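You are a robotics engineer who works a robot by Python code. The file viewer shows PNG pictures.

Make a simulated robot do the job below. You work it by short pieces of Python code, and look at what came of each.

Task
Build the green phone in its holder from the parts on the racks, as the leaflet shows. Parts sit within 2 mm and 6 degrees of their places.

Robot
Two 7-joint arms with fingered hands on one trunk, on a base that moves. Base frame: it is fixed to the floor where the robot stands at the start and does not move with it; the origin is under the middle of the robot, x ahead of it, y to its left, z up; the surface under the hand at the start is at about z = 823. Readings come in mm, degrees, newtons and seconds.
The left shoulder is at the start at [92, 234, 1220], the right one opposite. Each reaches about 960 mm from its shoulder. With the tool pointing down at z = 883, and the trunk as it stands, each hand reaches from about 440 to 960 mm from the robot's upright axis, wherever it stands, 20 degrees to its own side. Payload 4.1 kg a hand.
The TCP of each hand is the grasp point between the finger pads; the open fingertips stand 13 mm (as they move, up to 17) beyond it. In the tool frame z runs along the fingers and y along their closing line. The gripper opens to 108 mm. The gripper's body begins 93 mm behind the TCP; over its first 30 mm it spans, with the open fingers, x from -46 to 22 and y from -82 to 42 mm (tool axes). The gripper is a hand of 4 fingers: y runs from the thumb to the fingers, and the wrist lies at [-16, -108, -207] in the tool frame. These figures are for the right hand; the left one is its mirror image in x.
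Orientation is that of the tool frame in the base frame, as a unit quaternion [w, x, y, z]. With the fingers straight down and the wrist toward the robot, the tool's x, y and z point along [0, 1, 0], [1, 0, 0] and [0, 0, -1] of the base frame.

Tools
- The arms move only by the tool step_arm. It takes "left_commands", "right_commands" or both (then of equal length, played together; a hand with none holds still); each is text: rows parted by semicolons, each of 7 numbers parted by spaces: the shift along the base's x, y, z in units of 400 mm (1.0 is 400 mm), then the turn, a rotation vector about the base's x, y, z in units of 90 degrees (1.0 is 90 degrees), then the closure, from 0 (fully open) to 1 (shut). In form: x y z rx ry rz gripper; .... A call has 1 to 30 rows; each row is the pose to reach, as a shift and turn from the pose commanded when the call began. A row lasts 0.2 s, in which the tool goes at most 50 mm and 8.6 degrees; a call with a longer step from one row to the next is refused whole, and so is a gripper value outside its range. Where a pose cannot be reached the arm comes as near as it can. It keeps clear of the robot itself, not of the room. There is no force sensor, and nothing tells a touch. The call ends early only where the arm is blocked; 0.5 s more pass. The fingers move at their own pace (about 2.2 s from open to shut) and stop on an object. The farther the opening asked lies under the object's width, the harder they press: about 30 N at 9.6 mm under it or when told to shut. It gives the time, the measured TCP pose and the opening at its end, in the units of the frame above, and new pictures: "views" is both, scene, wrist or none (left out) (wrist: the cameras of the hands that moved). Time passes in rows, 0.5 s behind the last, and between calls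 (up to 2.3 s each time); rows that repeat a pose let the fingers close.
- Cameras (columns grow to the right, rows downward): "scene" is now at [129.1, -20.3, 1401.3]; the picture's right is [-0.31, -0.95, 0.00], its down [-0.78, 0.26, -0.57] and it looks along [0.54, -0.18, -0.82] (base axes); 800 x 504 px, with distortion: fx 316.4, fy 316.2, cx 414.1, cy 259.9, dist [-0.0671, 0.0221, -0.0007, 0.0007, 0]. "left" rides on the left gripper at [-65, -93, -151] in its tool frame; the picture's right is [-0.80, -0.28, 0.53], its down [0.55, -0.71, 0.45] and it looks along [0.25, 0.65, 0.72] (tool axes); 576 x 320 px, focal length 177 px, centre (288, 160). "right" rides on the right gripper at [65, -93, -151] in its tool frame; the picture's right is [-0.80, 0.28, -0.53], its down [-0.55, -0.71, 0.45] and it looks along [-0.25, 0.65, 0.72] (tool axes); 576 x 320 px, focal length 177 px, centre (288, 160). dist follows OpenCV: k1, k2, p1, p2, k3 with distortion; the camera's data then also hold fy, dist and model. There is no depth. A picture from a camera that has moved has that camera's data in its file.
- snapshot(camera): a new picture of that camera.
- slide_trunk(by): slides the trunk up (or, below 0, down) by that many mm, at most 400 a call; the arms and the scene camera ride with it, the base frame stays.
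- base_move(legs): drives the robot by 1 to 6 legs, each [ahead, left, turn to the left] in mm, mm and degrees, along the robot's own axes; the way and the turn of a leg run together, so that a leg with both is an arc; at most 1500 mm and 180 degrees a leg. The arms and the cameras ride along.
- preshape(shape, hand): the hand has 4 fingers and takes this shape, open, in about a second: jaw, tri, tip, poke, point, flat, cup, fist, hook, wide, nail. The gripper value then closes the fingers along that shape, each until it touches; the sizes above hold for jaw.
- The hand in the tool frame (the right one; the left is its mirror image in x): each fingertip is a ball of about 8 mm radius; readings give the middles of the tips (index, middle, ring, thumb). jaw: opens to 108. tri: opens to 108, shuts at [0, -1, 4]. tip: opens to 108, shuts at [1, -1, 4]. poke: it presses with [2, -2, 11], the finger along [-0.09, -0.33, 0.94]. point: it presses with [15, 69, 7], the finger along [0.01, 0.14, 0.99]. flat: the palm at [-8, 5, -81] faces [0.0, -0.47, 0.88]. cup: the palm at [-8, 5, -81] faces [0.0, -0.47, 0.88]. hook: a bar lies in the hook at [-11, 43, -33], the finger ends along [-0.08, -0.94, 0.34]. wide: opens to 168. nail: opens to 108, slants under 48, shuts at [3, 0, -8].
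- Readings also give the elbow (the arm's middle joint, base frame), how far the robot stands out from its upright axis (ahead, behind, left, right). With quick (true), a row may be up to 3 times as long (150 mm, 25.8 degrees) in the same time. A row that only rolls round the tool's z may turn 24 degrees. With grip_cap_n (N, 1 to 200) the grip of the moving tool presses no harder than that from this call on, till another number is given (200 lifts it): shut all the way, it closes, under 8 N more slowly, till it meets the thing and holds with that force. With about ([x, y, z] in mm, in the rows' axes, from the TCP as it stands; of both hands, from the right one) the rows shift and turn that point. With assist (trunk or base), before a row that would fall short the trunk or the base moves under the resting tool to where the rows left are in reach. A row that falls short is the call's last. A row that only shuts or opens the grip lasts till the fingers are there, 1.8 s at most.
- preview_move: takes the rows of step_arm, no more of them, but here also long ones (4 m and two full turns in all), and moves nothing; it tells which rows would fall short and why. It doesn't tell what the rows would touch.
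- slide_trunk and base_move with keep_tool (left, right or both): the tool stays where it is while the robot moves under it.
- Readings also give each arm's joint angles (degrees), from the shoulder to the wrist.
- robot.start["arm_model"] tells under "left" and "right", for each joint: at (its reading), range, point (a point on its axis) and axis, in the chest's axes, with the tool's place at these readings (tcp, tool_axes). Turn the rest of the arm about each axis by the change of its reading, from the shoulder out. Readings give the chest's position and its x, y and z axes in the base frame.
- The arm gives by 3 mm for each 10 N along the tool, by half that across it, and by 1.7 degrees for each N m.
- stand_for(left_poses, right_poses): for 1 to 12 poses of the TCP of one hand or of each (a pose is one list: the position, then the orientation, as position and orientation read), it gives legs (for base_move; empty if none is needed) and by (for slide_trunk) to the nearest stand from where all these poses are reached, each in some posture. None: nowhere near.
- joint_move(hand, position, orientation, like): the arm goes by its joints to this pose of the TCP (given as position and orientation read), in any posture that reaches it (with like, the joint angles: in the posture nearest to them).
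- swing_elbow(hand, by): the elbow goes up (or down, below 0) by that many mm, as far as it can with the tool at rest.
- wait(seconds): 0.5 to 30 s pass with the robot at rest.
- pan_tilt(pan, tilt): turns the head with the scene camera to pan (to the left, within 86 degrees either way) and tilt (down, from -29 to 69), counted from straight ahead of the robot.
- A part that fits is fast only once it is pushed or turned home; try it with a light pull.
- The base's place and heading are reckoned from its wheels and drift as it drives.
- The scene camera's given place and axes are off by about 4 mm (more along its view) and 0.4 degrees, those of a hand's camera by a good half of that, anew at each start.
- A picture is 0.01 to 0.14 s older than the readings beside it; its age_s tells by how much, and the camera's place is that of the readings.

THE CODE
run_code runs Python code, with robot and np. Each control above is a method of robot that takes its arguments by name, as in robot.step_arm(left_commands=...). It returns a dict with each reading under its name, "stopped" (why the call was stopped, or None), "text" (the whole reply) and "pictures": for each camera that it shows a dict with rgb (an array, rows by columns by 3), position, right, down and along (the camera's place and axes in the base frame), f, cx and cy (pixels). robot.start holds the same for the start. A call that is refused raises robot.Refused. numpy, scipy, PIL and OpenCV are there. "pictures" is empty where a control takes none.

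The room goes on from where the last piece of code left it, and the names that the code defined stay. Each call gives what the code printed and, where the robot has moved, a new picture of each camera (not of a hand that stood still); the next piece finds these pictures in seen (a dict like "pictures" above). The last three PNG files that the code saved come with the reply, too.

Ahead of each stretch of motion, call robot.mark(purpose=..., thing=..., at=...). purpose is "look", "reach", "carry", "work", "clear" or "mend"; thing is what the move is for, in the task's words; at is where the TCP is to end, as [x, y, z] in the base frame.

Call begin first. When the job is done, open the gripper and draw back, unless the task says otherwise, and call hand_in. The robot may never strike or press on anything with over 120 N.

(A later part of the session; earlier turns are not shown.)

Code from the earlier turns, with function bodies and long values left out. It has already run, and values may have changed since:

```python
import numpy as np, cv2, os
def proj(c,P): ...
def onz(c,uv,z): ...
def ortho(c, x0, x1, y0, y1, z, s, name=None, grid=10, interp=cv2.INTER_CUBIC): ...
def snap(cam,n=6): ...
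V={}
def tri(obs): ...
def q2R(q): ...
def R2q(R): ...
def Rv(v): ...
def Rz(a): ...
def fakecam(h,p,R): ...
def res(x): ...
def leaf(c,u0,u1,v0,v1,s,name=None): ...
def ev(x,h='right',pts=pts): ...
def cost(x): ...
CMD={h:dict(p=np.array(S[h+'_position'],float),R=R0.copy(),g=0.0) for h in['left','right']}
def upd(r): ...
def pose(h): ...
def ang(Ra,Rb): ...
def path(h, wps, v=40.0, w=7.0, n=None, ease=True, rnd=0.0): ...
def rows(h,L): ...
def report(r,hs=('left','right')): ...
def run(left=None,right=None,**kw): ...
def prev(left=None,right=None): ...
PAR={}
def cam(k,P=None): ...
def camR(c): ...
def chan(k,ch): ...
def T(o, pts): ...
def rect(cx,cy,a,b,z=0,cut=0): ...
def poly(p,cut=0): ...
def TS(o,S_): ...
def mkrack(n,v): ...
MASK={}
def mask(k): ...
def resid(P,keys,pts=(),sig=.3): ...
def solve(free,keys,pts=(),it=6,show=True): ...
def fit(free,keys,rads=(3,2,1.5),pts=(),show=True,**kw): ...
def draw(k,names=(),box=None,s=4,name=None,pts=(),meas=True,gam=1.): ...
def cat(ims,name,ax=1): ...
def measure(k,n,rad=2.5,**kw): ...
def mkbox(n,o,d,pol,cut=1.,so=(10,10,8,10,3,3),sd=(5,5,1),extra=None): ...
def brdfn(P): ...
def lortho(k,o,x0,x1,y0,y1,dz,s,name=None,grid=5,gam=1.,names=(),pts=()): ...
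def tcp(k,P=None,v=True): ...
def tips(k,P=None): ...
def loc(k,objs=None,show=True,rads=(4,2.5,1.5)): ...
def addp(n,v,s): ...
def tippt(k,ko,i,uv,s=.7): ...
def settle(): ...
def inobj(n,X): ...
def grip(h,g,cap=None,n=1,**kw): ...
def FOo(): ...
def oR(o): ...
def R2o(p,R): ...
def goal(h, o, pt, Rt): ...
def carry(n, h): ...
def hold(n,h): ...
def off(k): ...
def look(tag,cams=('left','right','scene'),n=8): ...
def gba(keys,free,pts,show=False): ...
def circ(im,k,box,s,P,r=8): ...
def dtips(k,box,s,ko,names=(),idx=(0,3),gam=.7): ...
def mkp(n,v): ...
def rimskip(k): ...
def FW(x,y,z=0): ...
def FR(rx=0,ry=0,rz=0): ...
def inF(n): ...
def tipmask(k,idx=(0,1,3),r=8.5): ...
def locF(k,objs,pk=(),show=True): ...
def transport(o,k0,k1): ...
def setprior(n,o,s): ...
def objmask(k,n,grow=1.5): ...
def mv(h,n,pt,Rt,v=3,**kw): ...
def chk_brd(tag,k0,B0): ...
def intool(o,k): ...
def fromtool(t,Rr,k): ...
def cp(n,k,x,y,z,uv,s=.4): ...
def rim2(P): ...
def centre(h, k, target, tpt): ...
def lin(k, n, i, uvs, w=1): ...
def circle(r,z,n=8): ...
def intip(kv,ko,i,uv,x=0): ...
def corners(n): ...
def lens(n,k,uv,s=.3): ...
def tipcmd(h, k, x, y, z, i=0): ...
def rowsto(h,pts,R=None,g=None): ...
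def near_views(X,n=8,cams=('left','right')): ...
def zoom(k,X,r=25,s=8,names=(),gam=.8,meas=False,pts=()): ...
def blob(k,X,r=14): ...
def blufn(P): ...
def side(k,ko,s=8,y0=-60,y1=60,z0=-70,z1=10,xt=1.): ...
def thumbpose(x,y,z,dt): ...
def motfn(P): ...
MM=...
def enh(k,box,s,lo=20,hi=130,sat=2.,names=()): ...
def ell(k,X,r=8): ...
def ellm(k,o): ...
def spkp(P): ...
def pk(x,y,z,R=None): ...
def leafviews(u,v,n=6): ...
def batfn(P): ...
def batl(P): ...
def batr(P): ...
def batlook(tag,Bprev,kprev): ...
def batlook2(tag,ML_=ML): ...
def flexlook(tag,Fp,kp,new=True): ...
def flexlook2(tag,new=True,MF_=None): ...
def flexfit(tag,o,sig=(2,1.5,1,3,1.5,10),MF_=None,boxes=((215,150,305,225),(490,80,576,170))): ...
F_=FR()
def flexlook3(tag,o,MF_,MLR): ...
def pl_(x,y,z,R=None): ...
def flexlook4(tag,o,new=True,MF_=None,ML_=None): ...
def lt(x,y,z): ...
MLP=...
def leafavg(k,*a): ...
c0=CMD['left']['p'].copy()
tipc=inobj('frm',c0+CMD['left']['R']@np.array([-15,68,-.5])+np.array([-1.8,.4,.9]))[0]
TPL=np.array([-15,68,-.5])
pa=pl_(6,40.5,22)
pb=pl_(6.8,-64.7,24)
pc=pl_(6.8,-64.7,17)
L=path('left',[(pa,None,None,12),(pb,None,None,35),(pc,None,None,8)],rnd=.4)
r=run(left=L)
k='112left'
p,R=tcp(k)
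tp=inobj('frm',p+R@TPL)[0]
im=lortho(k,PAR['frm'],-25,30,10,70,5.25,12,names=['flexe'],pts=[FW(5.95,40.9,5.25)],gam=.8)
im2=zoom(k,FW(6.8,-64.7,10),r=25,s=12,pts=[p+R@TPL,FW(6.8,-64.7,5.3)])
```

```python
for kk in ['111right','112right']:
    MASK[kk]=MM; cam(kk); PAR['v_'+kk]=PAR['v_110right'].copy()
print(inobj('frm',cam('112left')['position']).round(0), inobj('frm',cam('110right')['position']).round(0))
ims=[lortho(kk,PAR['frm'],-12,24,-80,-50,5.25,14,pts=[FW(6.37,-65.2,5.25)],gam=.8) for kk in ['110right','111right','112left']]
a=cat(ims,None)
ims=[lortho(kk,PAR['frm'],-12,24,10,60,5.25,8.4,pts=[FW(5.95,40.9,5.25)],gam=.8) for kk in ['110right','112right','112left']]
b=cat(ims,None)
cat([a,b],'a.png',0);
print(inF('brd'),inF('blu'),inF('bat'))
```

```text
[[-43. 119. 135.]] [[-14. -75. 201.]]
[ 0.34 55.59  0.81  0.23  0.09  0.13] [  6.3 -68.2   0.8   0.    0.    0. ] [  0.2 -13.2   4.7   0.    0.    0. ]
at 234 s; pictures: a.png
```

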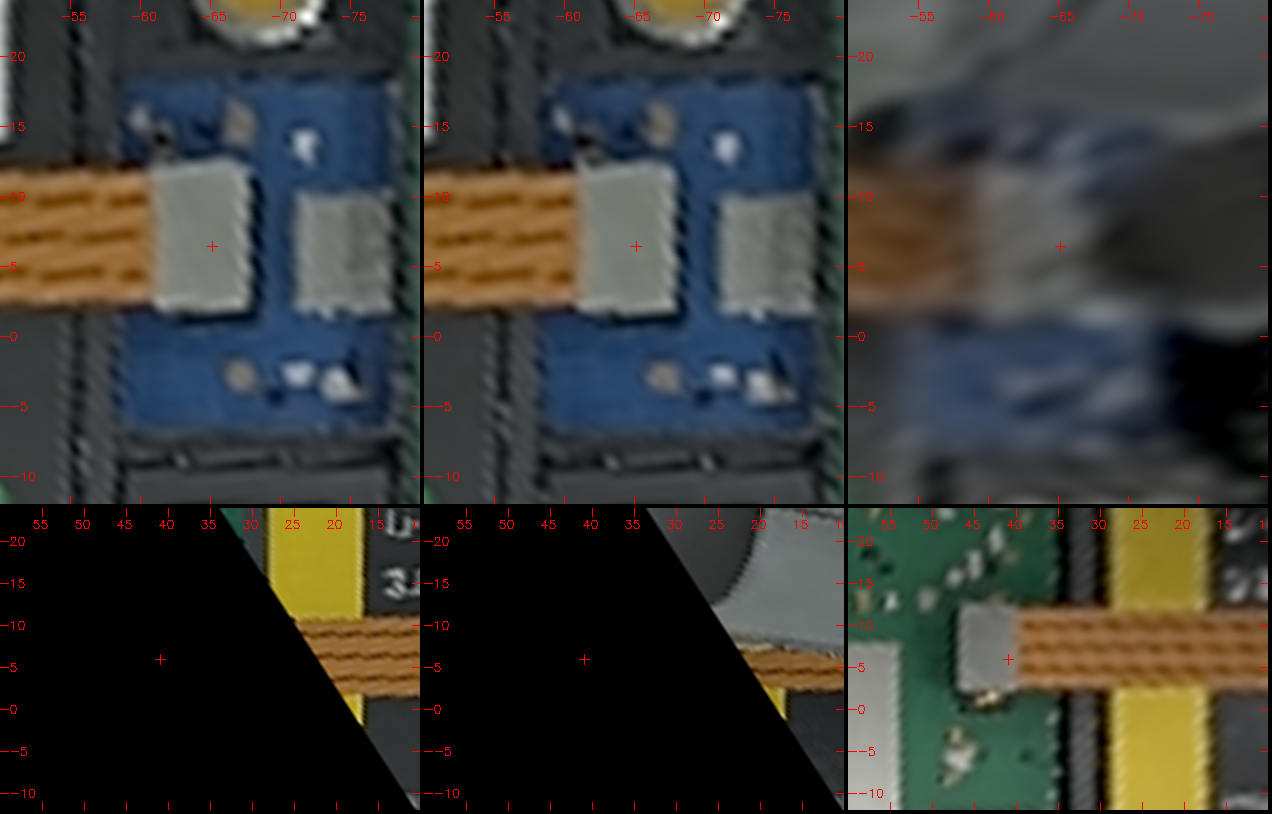

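```python
MASK['111left']=MASK['109left']
locF('111left',['rim2','top','batl','spkp','back'],show=False)
for kk in ['106left','107left','108left','109left','110left','111left','112left']:
    p,R=tcp(kk); a=inobj('frm',p+R@TPL)[0]; b=inobj('frm',V[kk]['cmd']+V[kk]['cmdR']@TPL)[0]
    print(kk,a.round(2),b.round(2),(a-b).round(2),V[kk]['st']['left_fingertips'][0])
o=R2o(FW(7,-9.8,5.25),FR(0,0,0.0))
setprior('flex',o,[2,3,.15,3,.1,.3])
fit(['flex'],[('112left','flexe')],rads=(3,2,1.5))
print(inF('flex'))
for s in (1,-1): print(inobj('frm',T(PAR['flex'],np.array([[0,s*53.2,0]]))).round(2))
a=zoom('112left',FW(6,40,5),r=25,s=12,names=['flexe'],meas=True)
b=zoom('112left',FW(6,-62,5),r=25,s=12,names=['flexe'],meas=True)
cat([a,b],'a.png');
```

```text
106left [ 7.09 46.27 22.63] [ 7.7  44.34 21.89] [-0.6   1.93  0.74] [-15.1, 68.6, 0.0]
107left [ 5.66 40.2  11.7 ] [ 6.7  39.24  9.34] [-1.04  0.95  2.36] [-15.0, 68.8, -0.4]
108left [ 5.54 39.52 10.72] [ 6.7  39.64  6.34] [-1.17 -0.12  4.38] [-14.4, 69.1, -1.2]
109left [ 5.79 39.78 12.42] [ 6.7  40.14  7.84] [-0.92 -0.36  4.57] [-14.7, 66.1, 0.1]
110left [ 6.32 39.73 11.73] [ 6.7  40.14  7.84] [-0.38 -0.41  3.88] [-15.1, 66.6, 0.1]
111left [ 6.93 39.88 10.81] [ 6.7  40.14  5.14] [ 0.23 -0.26  5.67] [-15.1, 68.3, 0.2]
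112left [  6.01 -65.14  16.85] [  8.26 -65.39  16.5 ] [-2.25  0.25  0.35] [-15.1, 68.3, 0.2]
n 18 med px 0.293 out 0.0
  flex [ 511.98 -137.83  843.04    2.88    0.     -0.12] +- [0.12 0.29 0.15 0.21 0.1  0.3 ]
[ 6.96 -9.59  5.28 -0.46  0.   -0.12]
[[ 7.39 43.6   5.29]]
[[  6.53 -62.79   5.28]]
at 234 s; pictures: a.png
```

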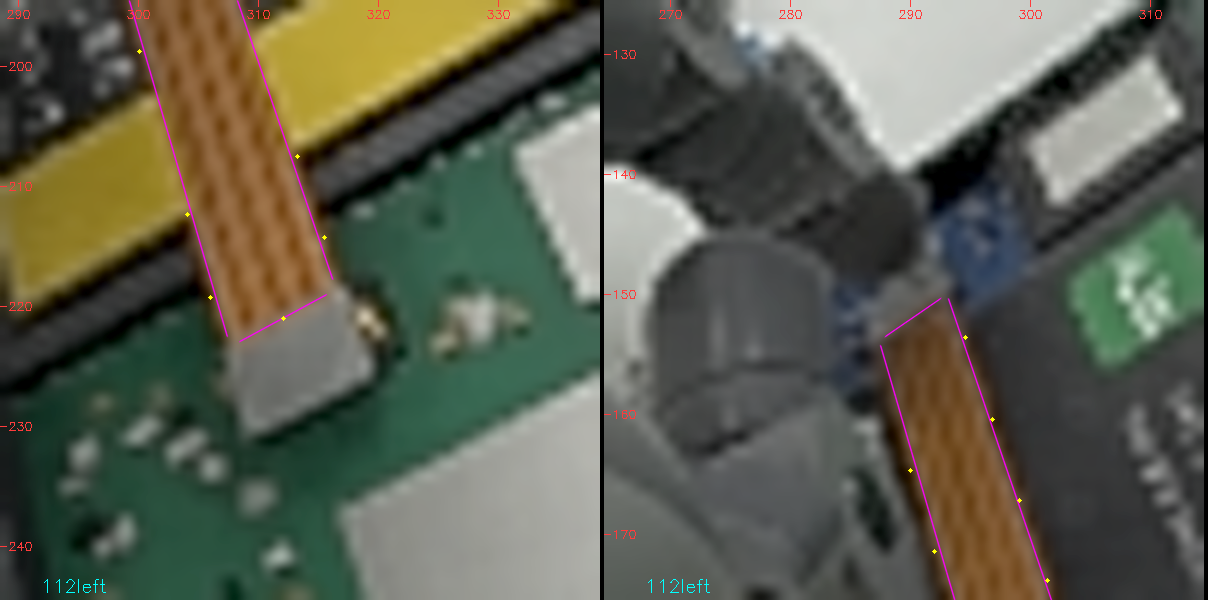

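```python
c112=V['112left']['cmd'].copy(); tp112=np.array([6.01,-65.14,16.85])
def lq(x,y,z): return c112+F_@(np.array([x,y,z])-tp112)
robot.mark(purpose='work',thing='flex cable right plug',at=lq(6.3,-65,10).tolist())
r=run(left=rowsto('left',[lq(6.4,-63.2,14.5),lq(6.4,-62.6,12),lq(6.4,-62.6,10.3),lq(6.35,-63.6,10.2),lq(6.3,-64.9,10.2)]))
look('113',('left','right'))
k='113left'; MASK[k]=MLP
locF(k,['rim2','top','batl','spkp','rA'])
p,R=tcp(k); print(inobj('frm',p+R@TPL)[0].round(2))
def fitflex(k,o=None):
    setprior('flex',PAR['flex'] if o is None else o,[2,3,.15,3,.1,.3])
    fit(['flex'],[(k,'flexe')],rads=(3,2,1.5))
    print(inF('flex'))
    for s in (1,-1): print(inobj('frm',T(PAR['flex'],np.array([[0,s*53.2,0]]))).round(2))
fitflex(k,R2o(FW(6.8,-11,5.25),FR()))
im=lortho(k,PAR['frm'],-25,30,10,70,5.25,12,names=['flexe'],pts=[FW(5.95,40.9,5.25)],gam=.8)
im2=zoom(k,FW(6.8,-64.7,10),r=25,s=12,names=['flexe'],pts=[p+R@TPL,FW(6.37,-65.2,5.3)])
cat([im,im2],'a.png');
```

```text
left p [ 524.6 -126.3  837.4] err [-3.3 -0.7  2.1] rot err [-0.45  0.07  0.21] open 0.2 tips [[-14.4, 69.2, -0.2], [9.3, -8.0, -61.1], [27.2, -11.1, -68.2], [-12.0, 33.6, -28.7]] 
   q [81.1, 31.9, -105.0, 106.5, 46.4, -13.6, 33.5] elbow [465.3, 318.5, 1176.2]
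t 235.5 chest [7.7, 2.5, 1201.3] base [-3.6, 2.1, -0.1]
n 63 med px 0.196 out 0.03
  v_113left [ 0.67 -0.17  0.83 -0.1   0.13 -0.06] +- [0.19 0.22 0.12 0.07 0.05 0.05]
[  5.98 -63.8   12.23]
n 16 med px 0.316 out 0.06
  flex [ 511.33 -140.12  843.04    3.17    0.     -0.11] +- [0.13 0.31 0.15 0.25 0.1  0.3 ]
[  6.18 -11.84   5.28  -0.18   0.    -0.11]
[[ 6.34 41.36  5.29]]
[[  6.02 -65.04   5.28]]
at 235 s; pictures: scene, left, a.png
```

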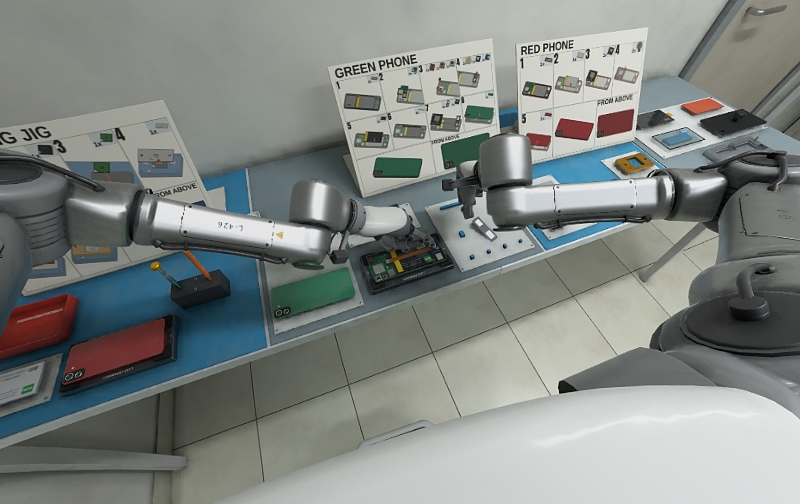

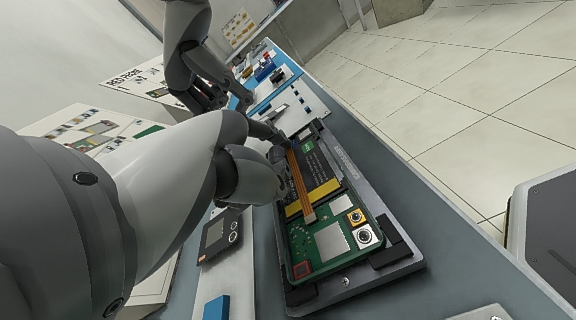

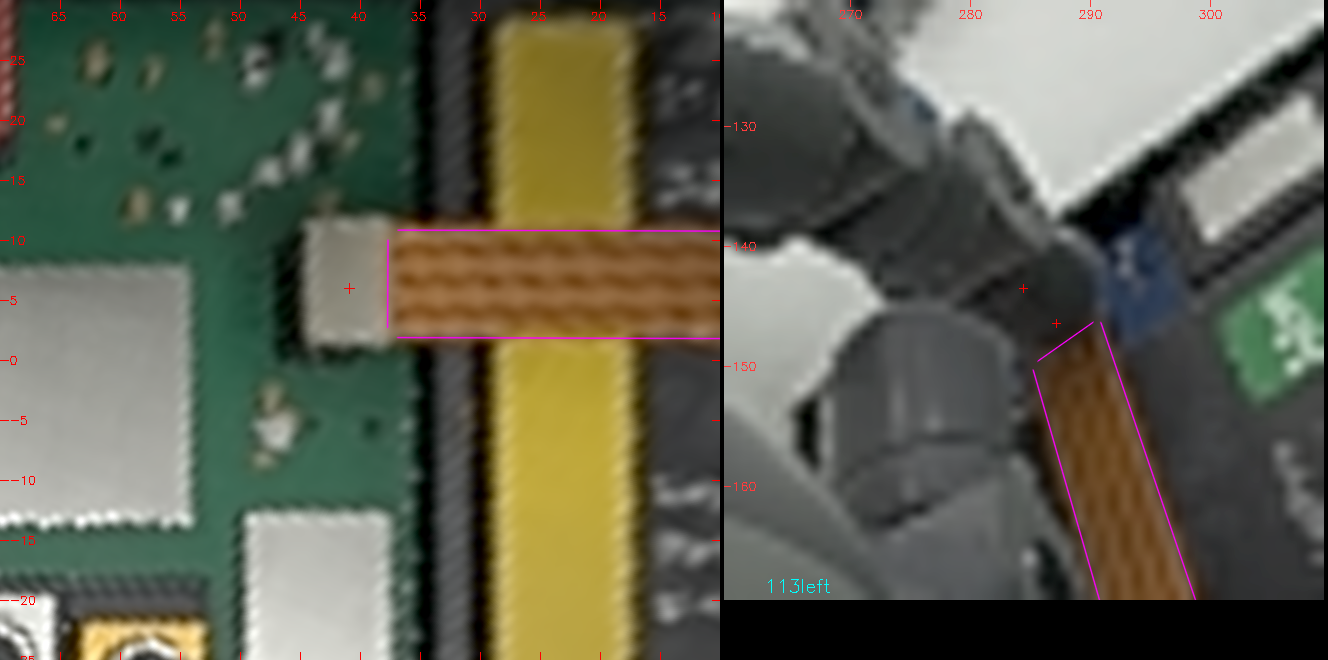

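```python
ims=[]
for kk in ['112left','113left']:
    u,v=proj(cam(kk),FW(6,38,5))[0].round().astype(int)
    ims.append(enh(kk,(u-22,v-22,u+22,v+22),14,lo=10,hi=200,sat=1.2))
cat(ims,'a.png')
ims=[]
MASK['113right']=MM; cam('113right'); PAR['v_113right']=PAR['v_110right'].copy()
for kk in ['110right','112right','113right']:
    ims.append(draw(kk,(),(0,190,190,270),5,meas=False))
cat(ims,'b.png',0);
```

```text
at 235 s; pictures: a.png, b.png
```

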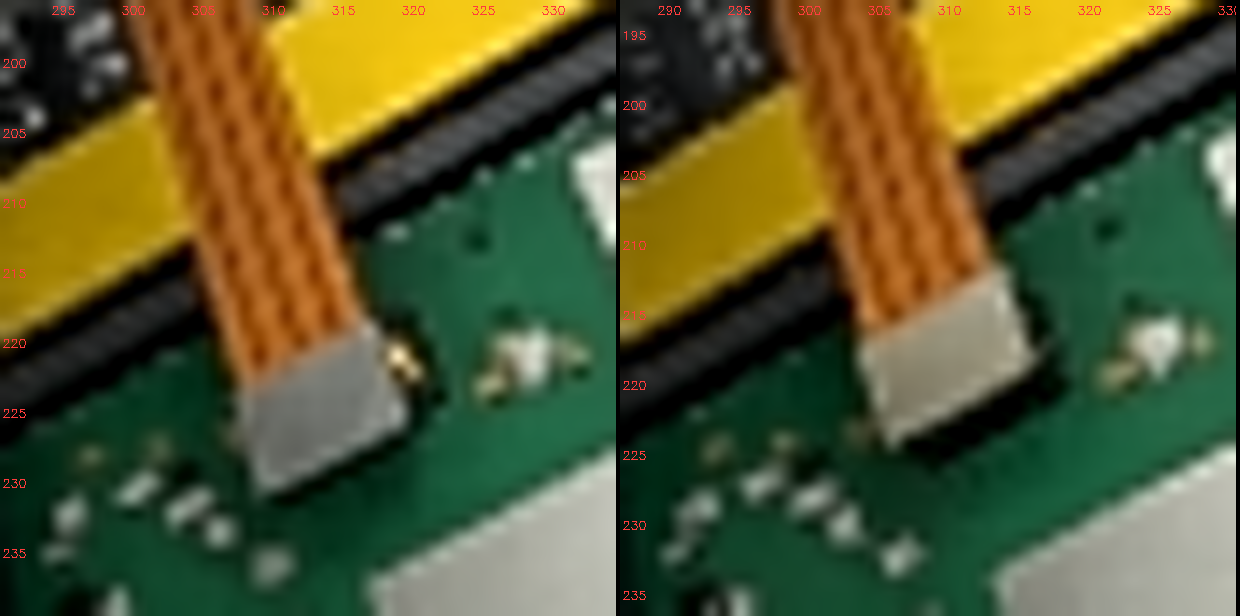

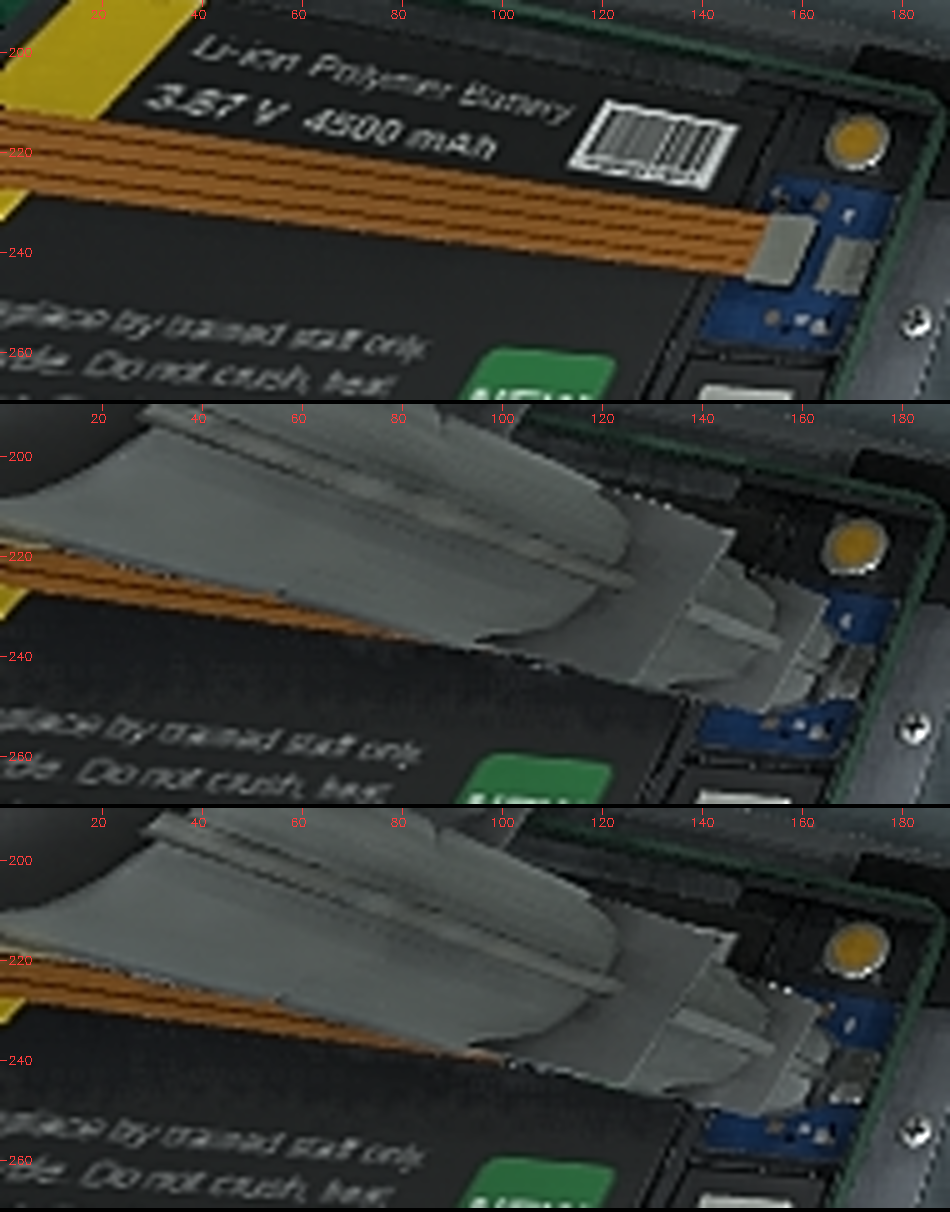

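```python
robot.mark(purpose='work',thing='flex cable right plug',at=lq(6.3,-64.9,4.4).tolist())
r=run(left=rowsto('left',[lq(6.3,-64.9,8.2),lq(6.3,-64.8,6.2),lq(6.3,-64.7,4.4),lq(6.3,-64.7,4.4)]))
look('114',('left','right'))
k='114left'; MASK[k]=MLP
locF(k,['rim2','top','batl','spkp','rA'])
p,R=tcp(k); print(inobj('frm',p+R@TPL)[0].round(2))
fitflex(k)
ims=[]
for kk in ['113left','114left']:
    u,v=proj(cam(kk),FW(6,38,5))[0].round().astype(int)
    ims.append(enh(kk,(u-22,v-22,u+22,v+22),14,lo=10,hi=200,sat=1.2))
cat(ims,'a.png');
```

```text
left p [ 524.6 -127.5  835.4] err [-3.3 -2.1  5.9] rot err [-1.25  0.03  0.1 ] open 0.2 tips [[-14.9, 68.9, -1.1], [9.3, -8.0, -61.1], [27.2, -11.1, -68.2], [-12.0, 33.6, -28.7]] 
   q [80.2, 31.9, -104.6, 106.0, 46.0, -13.0, 33.2] elbow [463.8, 320.9, 1169.5]
t 236.6 chest [8.7, 2.9, 1200.5] base [-3.6, 2.2, -0.1]
n 58 med px 0.133 out 0.05
  v_114left [ 0.92  0.07  0.26 -0.01  0.01  0.06] +- [0.2  0.24 0.12 0.07 0.05 0.05]
[  5.72 -64.65  10.87]
n 13 med px 0.229 out 0.08
  flex [ 510.97 -140.72  843.06    2.62    0.01   -0.18] +- [0.14 0.31 0.15 0.28 0.1  0.3 ]
[  5.78 -12.42   5.3   -0.73   0.01  -0.18]
[[ 6.46 40.77  5.31]]
[[  5.1  -65.62   5.29]]
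at 237 s; pictures: scene, a.png
```

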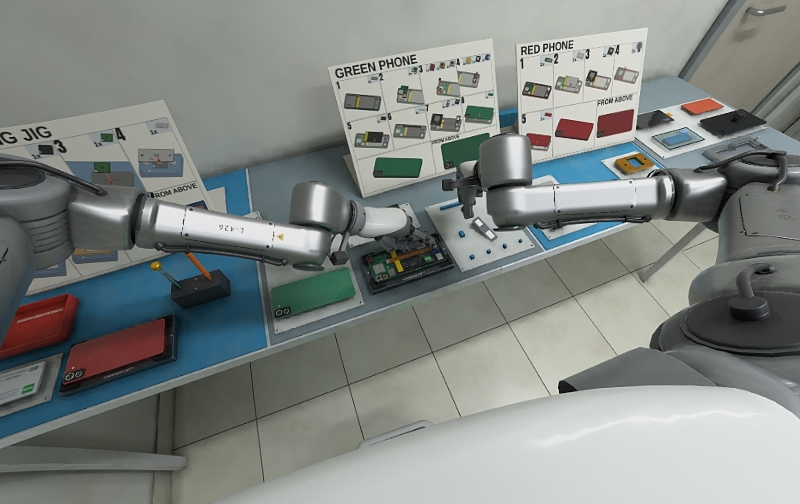

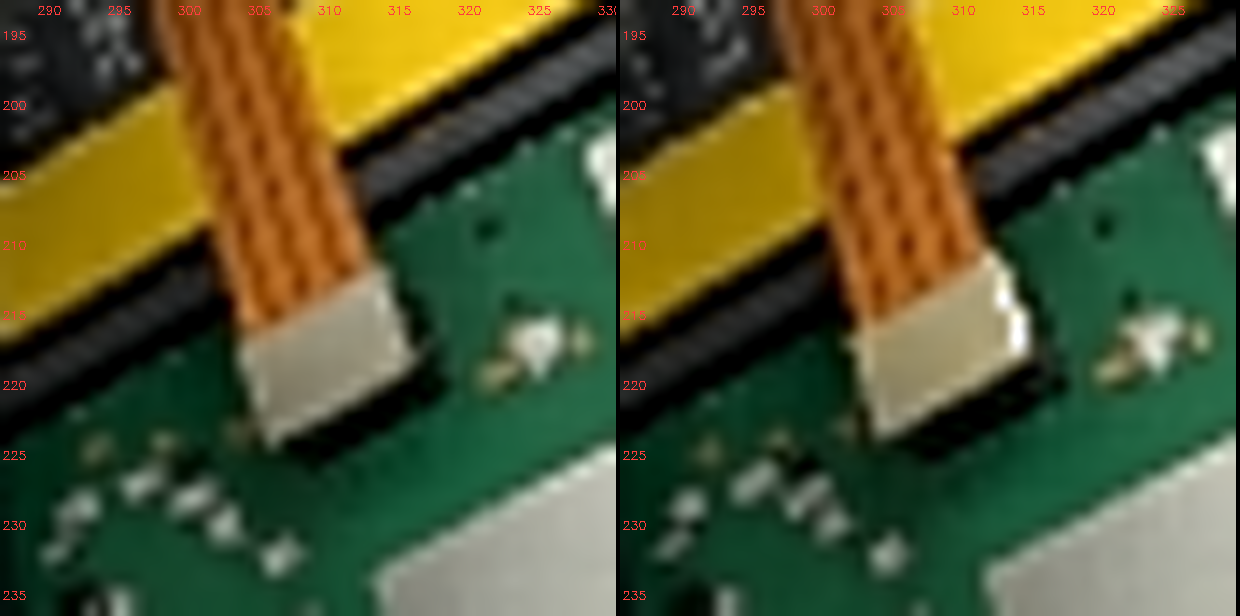

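```python
MASK['114right']=MM; cam('114right'); PAR['v_114right']=PAR['v_110right'].copy()
ims=[lortho(kk,PAR['frm'],-8,20,-40,25,5.25,18,gam=.7) for kk in ['110right','113right','114right']]
cat(ims,'a.png',0)
ims=[lortho(kk,PAR['frm'],-8,20,-70,50,5.25,10,gam=.7) for kk in ['112left','113left','114left']]
cat(ims,'b.png',0);
```

```text
at 237 s; pictures: a.png, b.png
```

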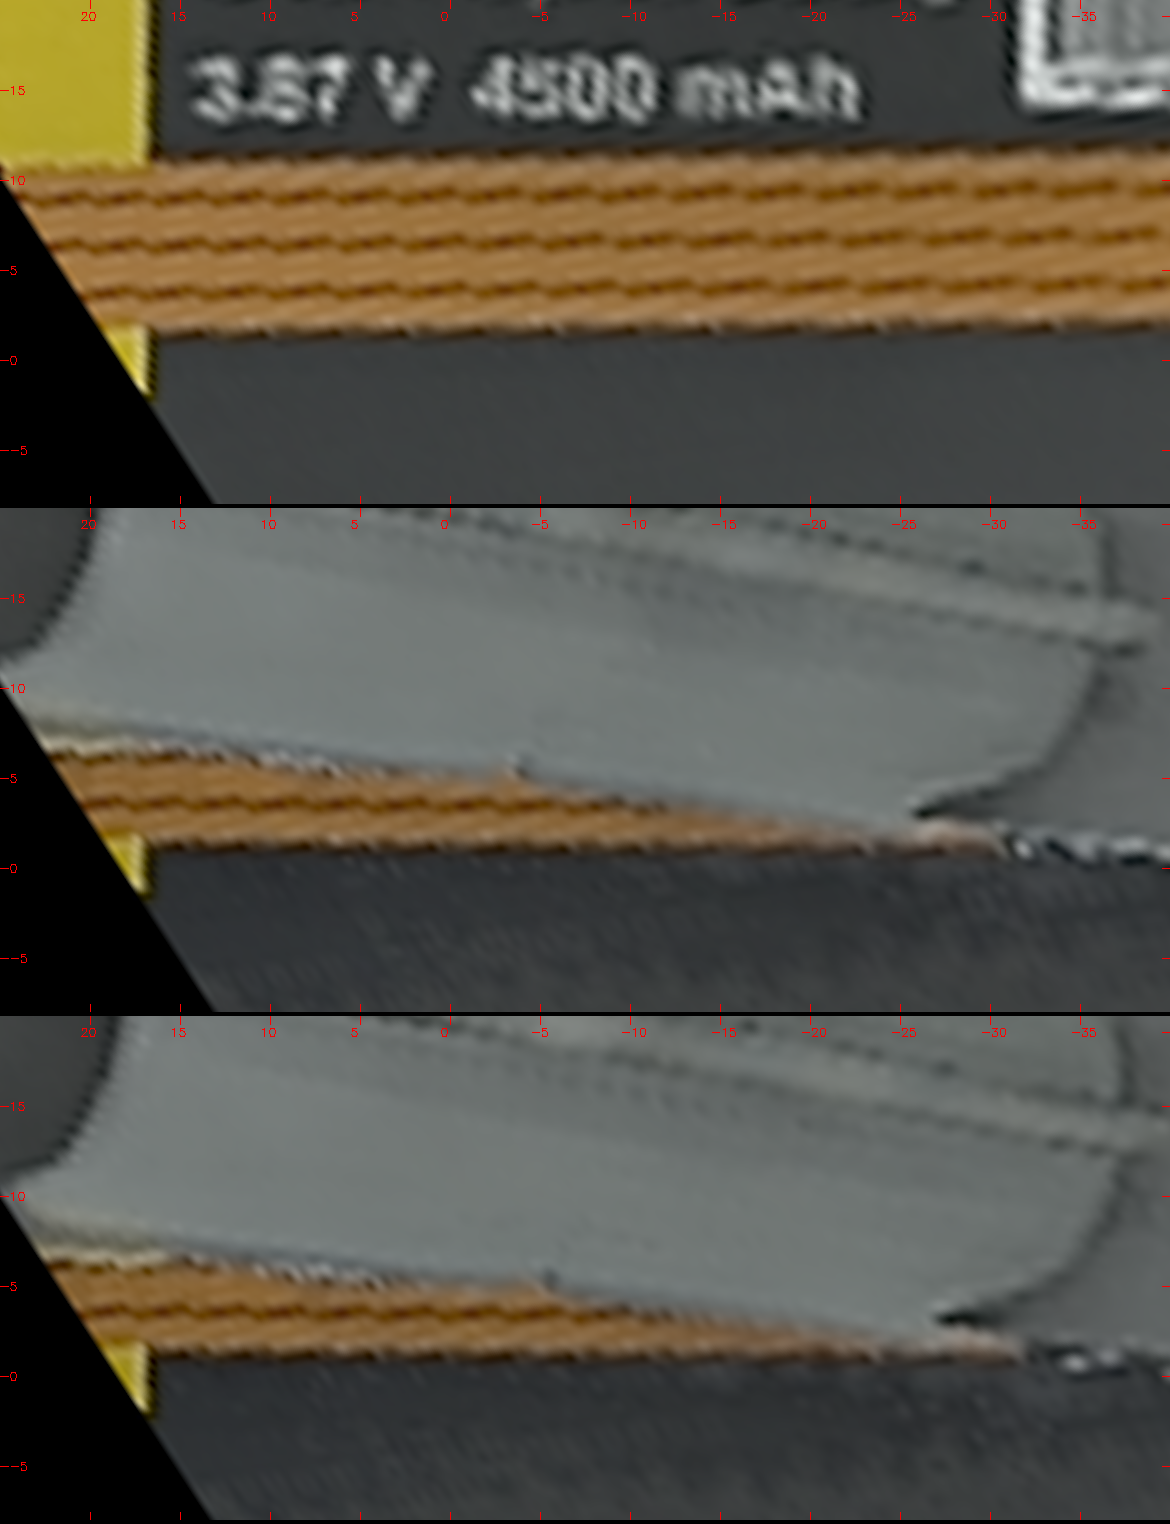

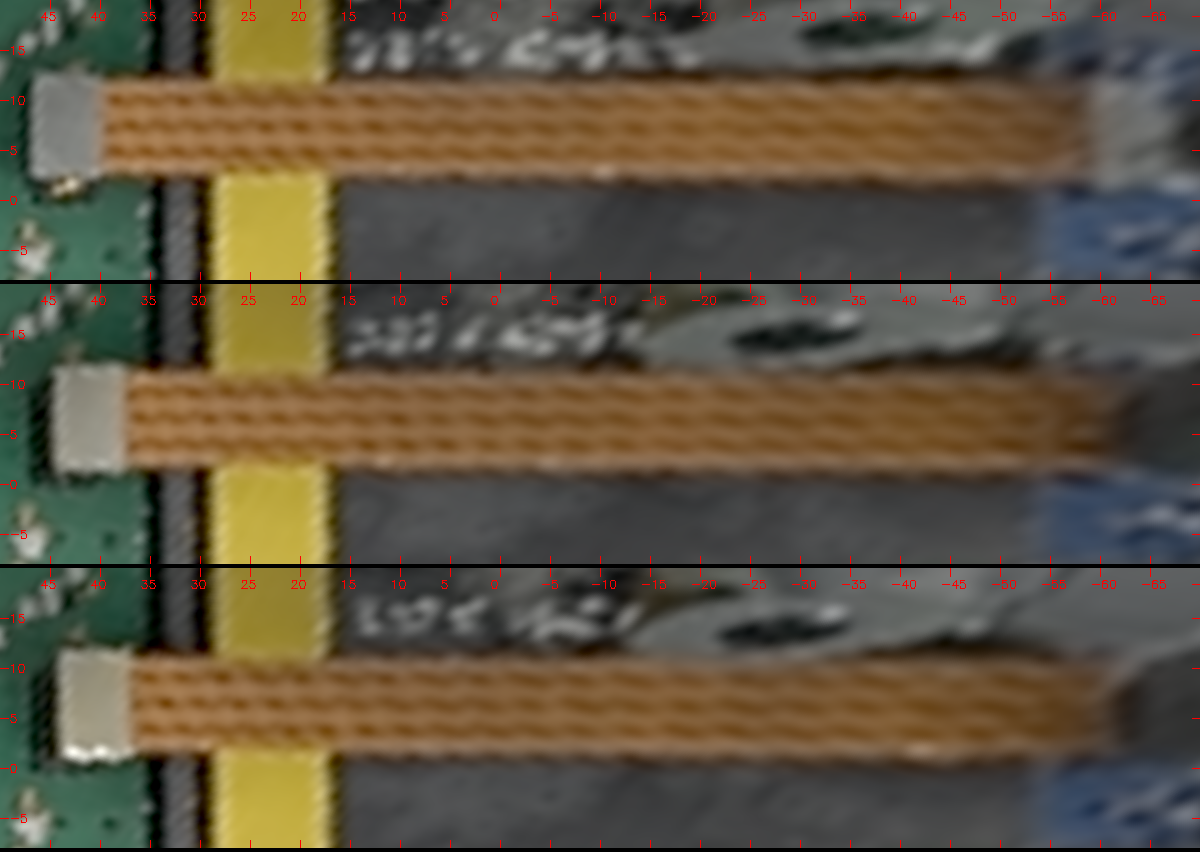

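```python
robot.mark(purpose='reach',thing='flex cable left plug',at=lq(6.3,42,16).tolist())
L=rowsto('left',[lq(6.4,-64.7,6),lq(6.5,-64.7,7.6),lq(6.6,-64.7,9.2),lq(6.7,-64.7,10.8),lq(6.7,-64.7,12.6),lq(6.7,-64.6,15.5),lq(6.7,-60,21),lq(6.5,-32,24),lq(6.2,4,24),lq(5.8,32,22),lq(5.5,41.5,18.5),lq(5.5,42,16)])
r=run(left=L)
look('115',('left','right'))
k='115left'; MASK[k]=MASK['109left']
locF(k,['rim2','top','batl','spkp','back'])
p,R=tcp(k); print(inobj('frm',p+R@TPL)[0].round(2))
MASK['115right']=MM; cam('115right'); PAR['v_115right']=PAR['v_110right'].copy()
fitflex('115right')
ims=[lortho(kk,PAR['frm'],-8,20,-80,25,5.25,12,gam=.7,pts=[FW(6.37,-65.2,5.25)]) for kk in ['110right','115right']]
cat(ims,'a.png',0);
```

```text
left p [518.2 -19.8 842.7] err [-2.6 -0.9  1.6] rot err [-0.21 -0.05  0.11] open 0.2 tips [[-15.1, 66.8, 0.2], [9.3, -8.0, -61.1], [27.2, -11.1, -68.2], [-12.0, 33.6, -28.7]] 
   q [81.7, 46.1, -110.2, 115.9, 45.7, -8.7, 28.7] elbow [437.2, 401.8, 1207.2]
t 239.4 chest [8.2, 3.9, 1202.5] base [-3.6, 2.1, -0.1]
n 46 med px 0.059 out 0.0
  v_115left [0.15 1.81 1.33 0.14 0.04 0.02] +- [0.29 0.26 0.26 0.09 0.09 0.09]
[ 7.08 42.69 16.39]
n 43 med px 0.294 out 0.0
  flex [ 511.04 -140.66  843.15    2.95    0.01   -0.29] +- [0.04 0.16 0.15 0.09 0.1  0.3 ]
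[  5.86 -12.36   5.39  -0.4    0.01  -0.29]
[[ 6.23 40.84  5.4 ]]
[[  5.49 -65.56   5.39]]
at 239 s; pictures: scene, left, a.png
```

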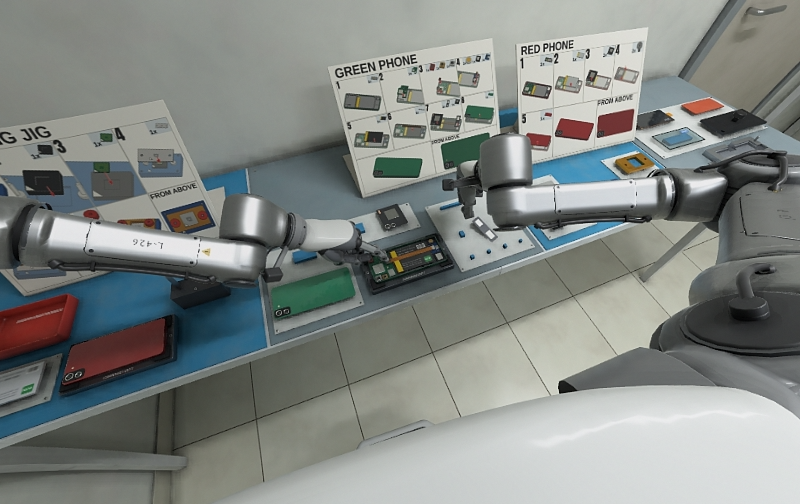

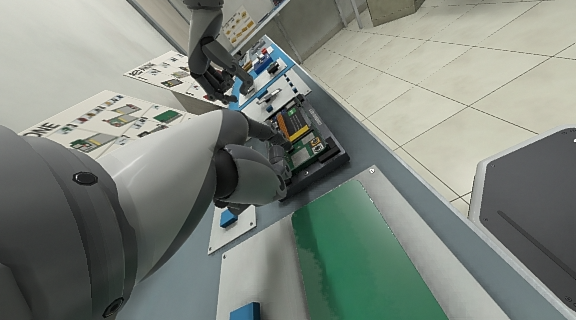

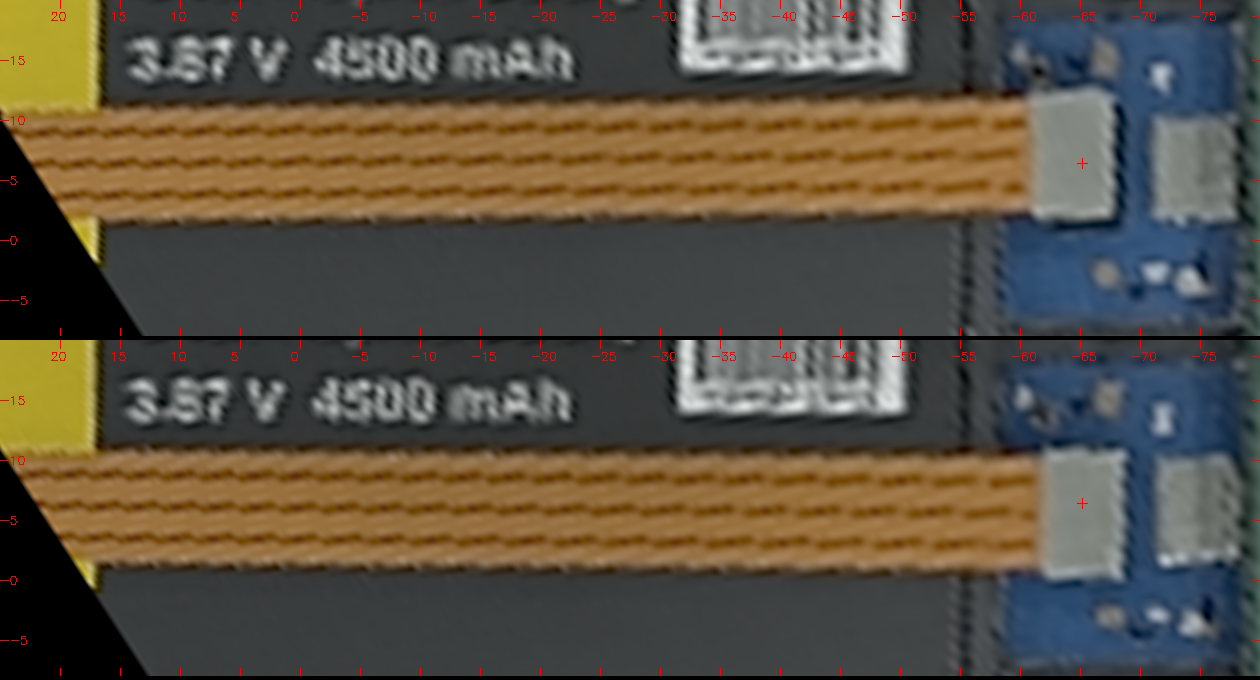

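```python
c115=V['115left']['cmd'].copy(); tp115=np.array([7.08,42.69,16.39])
def lq(x,y,z): return c115+F_@(np.array([x,y,z])-tp115)
robot.mark(purpose='work',thing='flex cable left plug',at=lq(6.2,41.5,4).tolist())
r=run(left=rowsto('left',[lq(6.3,41.5,13.5),lq(6.2,41.3,11),lq(6.2,41.3,8.5),lq(6.2,41.4,6),lq(6.2,41.5,3.8),lq(6.2,41.5,3.8)]))
look('116',('left','right'))
k='116left'; MASK[k]=MASK['109left']
locF(k,['rim2','top','batl','spkp','back'],show=False)
p,R=tcp(k); print(inobj('frm',p+R@TPL)[0].round(2))
MASK['116right']=MM; cam('116right'); PAR['v_116right']=PAR['v_110right'].copy()
fitflex('116right')
ims=[lortho(kk,PAR['frm'],-8,20,-80,25,5.25,12,gam=.7,pts=[FW(6.37,-65.2,5.25)]) for kk in ['115right','116right']]
cat(ims,'a.png',0);
```

```text
left p [517.6 -20.  834.4] err [-2.4  0.1  5.9] rot err [-1.37  0.16  0.2 ] open 0.2 tips [[-15.4, 70.3, -0.8], [9.3, -8.0, -61.1], [27.2, -11.1, -68.2], [-12.0, 33.6, -28.7]] 
   q [79.5, 45.9, -109.4, 114.7, 44.8, -7.6, 28.0] elbow [432.9, 405.5, 1194.0]
t 241.1 chest [7.9, 3.1, 1200.9] base [-3.6, 2.2, -0.1]
[ 6.49 42.47  9.45]
n 43 med px 0.294 out 0.0
  flex [ 510.94 -140.89  843.23    3.09    0.     -0.4 ] +- [0.04 0.16 0.15 0.09 0.1  0.3 ]
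[  5.75 -12.59   5.48  -0.25   0.    -0.4 ]
[[ 5.98 40.61  5.48]]
[[  5.51 -65.79   5.48]]
at 241 s; pictures: scene, left, a.png
```

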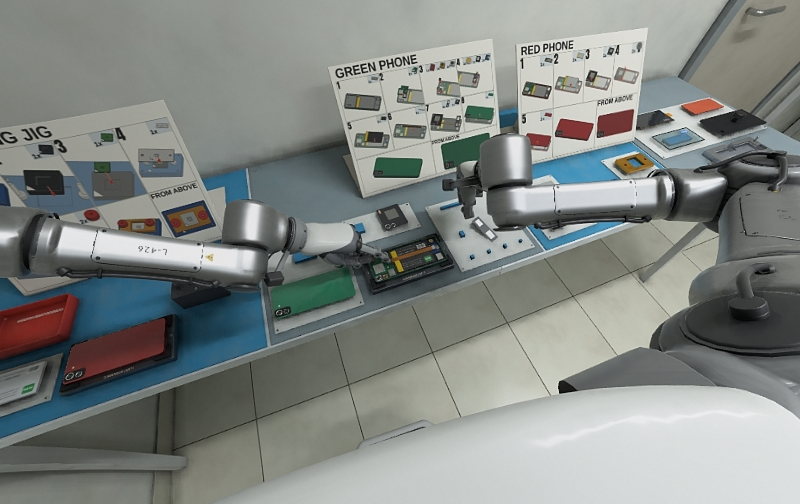

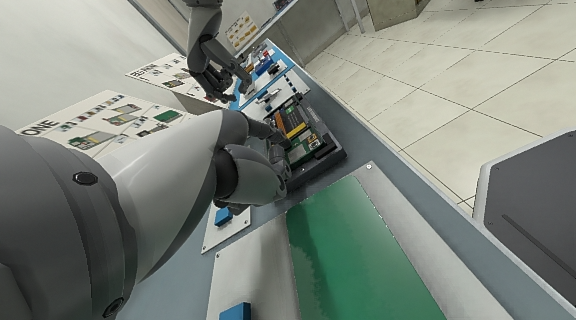

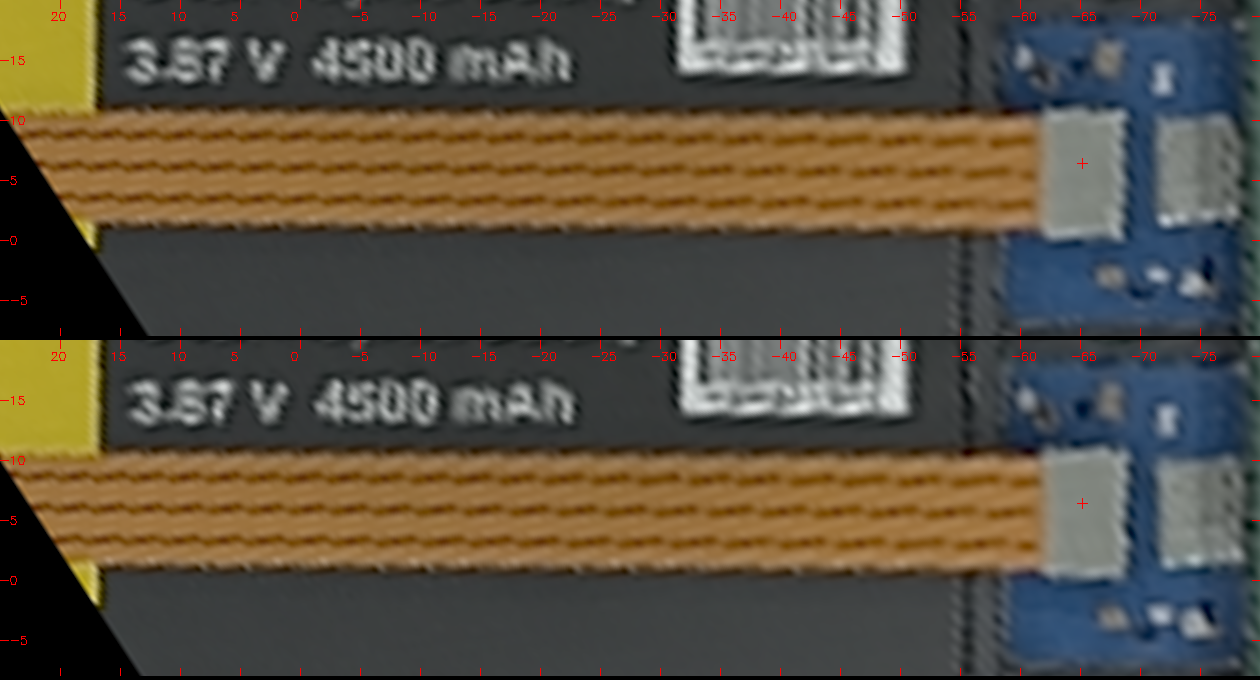

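```python
robot.mark(purpose='work',thing='flex cable (light pull to try it)',at=lq(6.3,43.2,9).tolist())
r=run(left=rowsto('left',[lq(6.2,41.5,5.5),lq(6.2,41.5,7.2),lq(6.2,41.5,8.8),lq(6.3,42.4,9),lq(6.3,43.3,9)]))
look('117',('left','right'))
k='117left'; MASK[k]=MASK['109left']
locF(k,['rim2','top','batl','spkp','back'],show=False)
p,R=tcp(k); print(inobj('frm',p+R@TPL)[0].round(2))
MASK['117right']=MM; cam('117right'); PAR['v_117right']=PAR['v_110right'].copy()
fitflex('117right')
ims=[lortho(kk,PAR['frm'],-8,20,-80,25,5.25,12,gam=.7,pts=[FW(6.37,-65.2,5.25)]) for kk in ['116right','117right']]
cat(ims,'a.png',0);
```

```text
left p [516.3 -19.  836.8] err [-3.7 -0.7  3.1] rot err [-0.68  0.07  0.33] open 103.7 tips [[-15.4, 67.9, 0.2], [9.3, -8.0, -61.1], [27.2, -11.1, -68.2], [-12.0, 33.6, -28.7]] 
   q [80.1, 46.0, -109.5, 115.3, 45.0, -8.4, 28.4] elbow [436.4, 405.6, 1199.9]
t 242.4 chest [10.0, 3.2, 1201.5] base [-3.6, 2.1, -0.1]
[ 6.03 42.01 11.45]
n 42 med px 0.282 out 0.0
  flex [ 510.65 -140.1   843.32    3.1    -0.     -0.51] +- [0.04 0.16 0.15 0.09 0.1  0.3 ]
[  5.51 -11.78   5.56  -0.24  -0.    -0.51]
[[ 5.74 41.41  5.56]]
[[  5.28 -64.98   5.56]]
at 242 s; pictures: scene, left, a.png
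```

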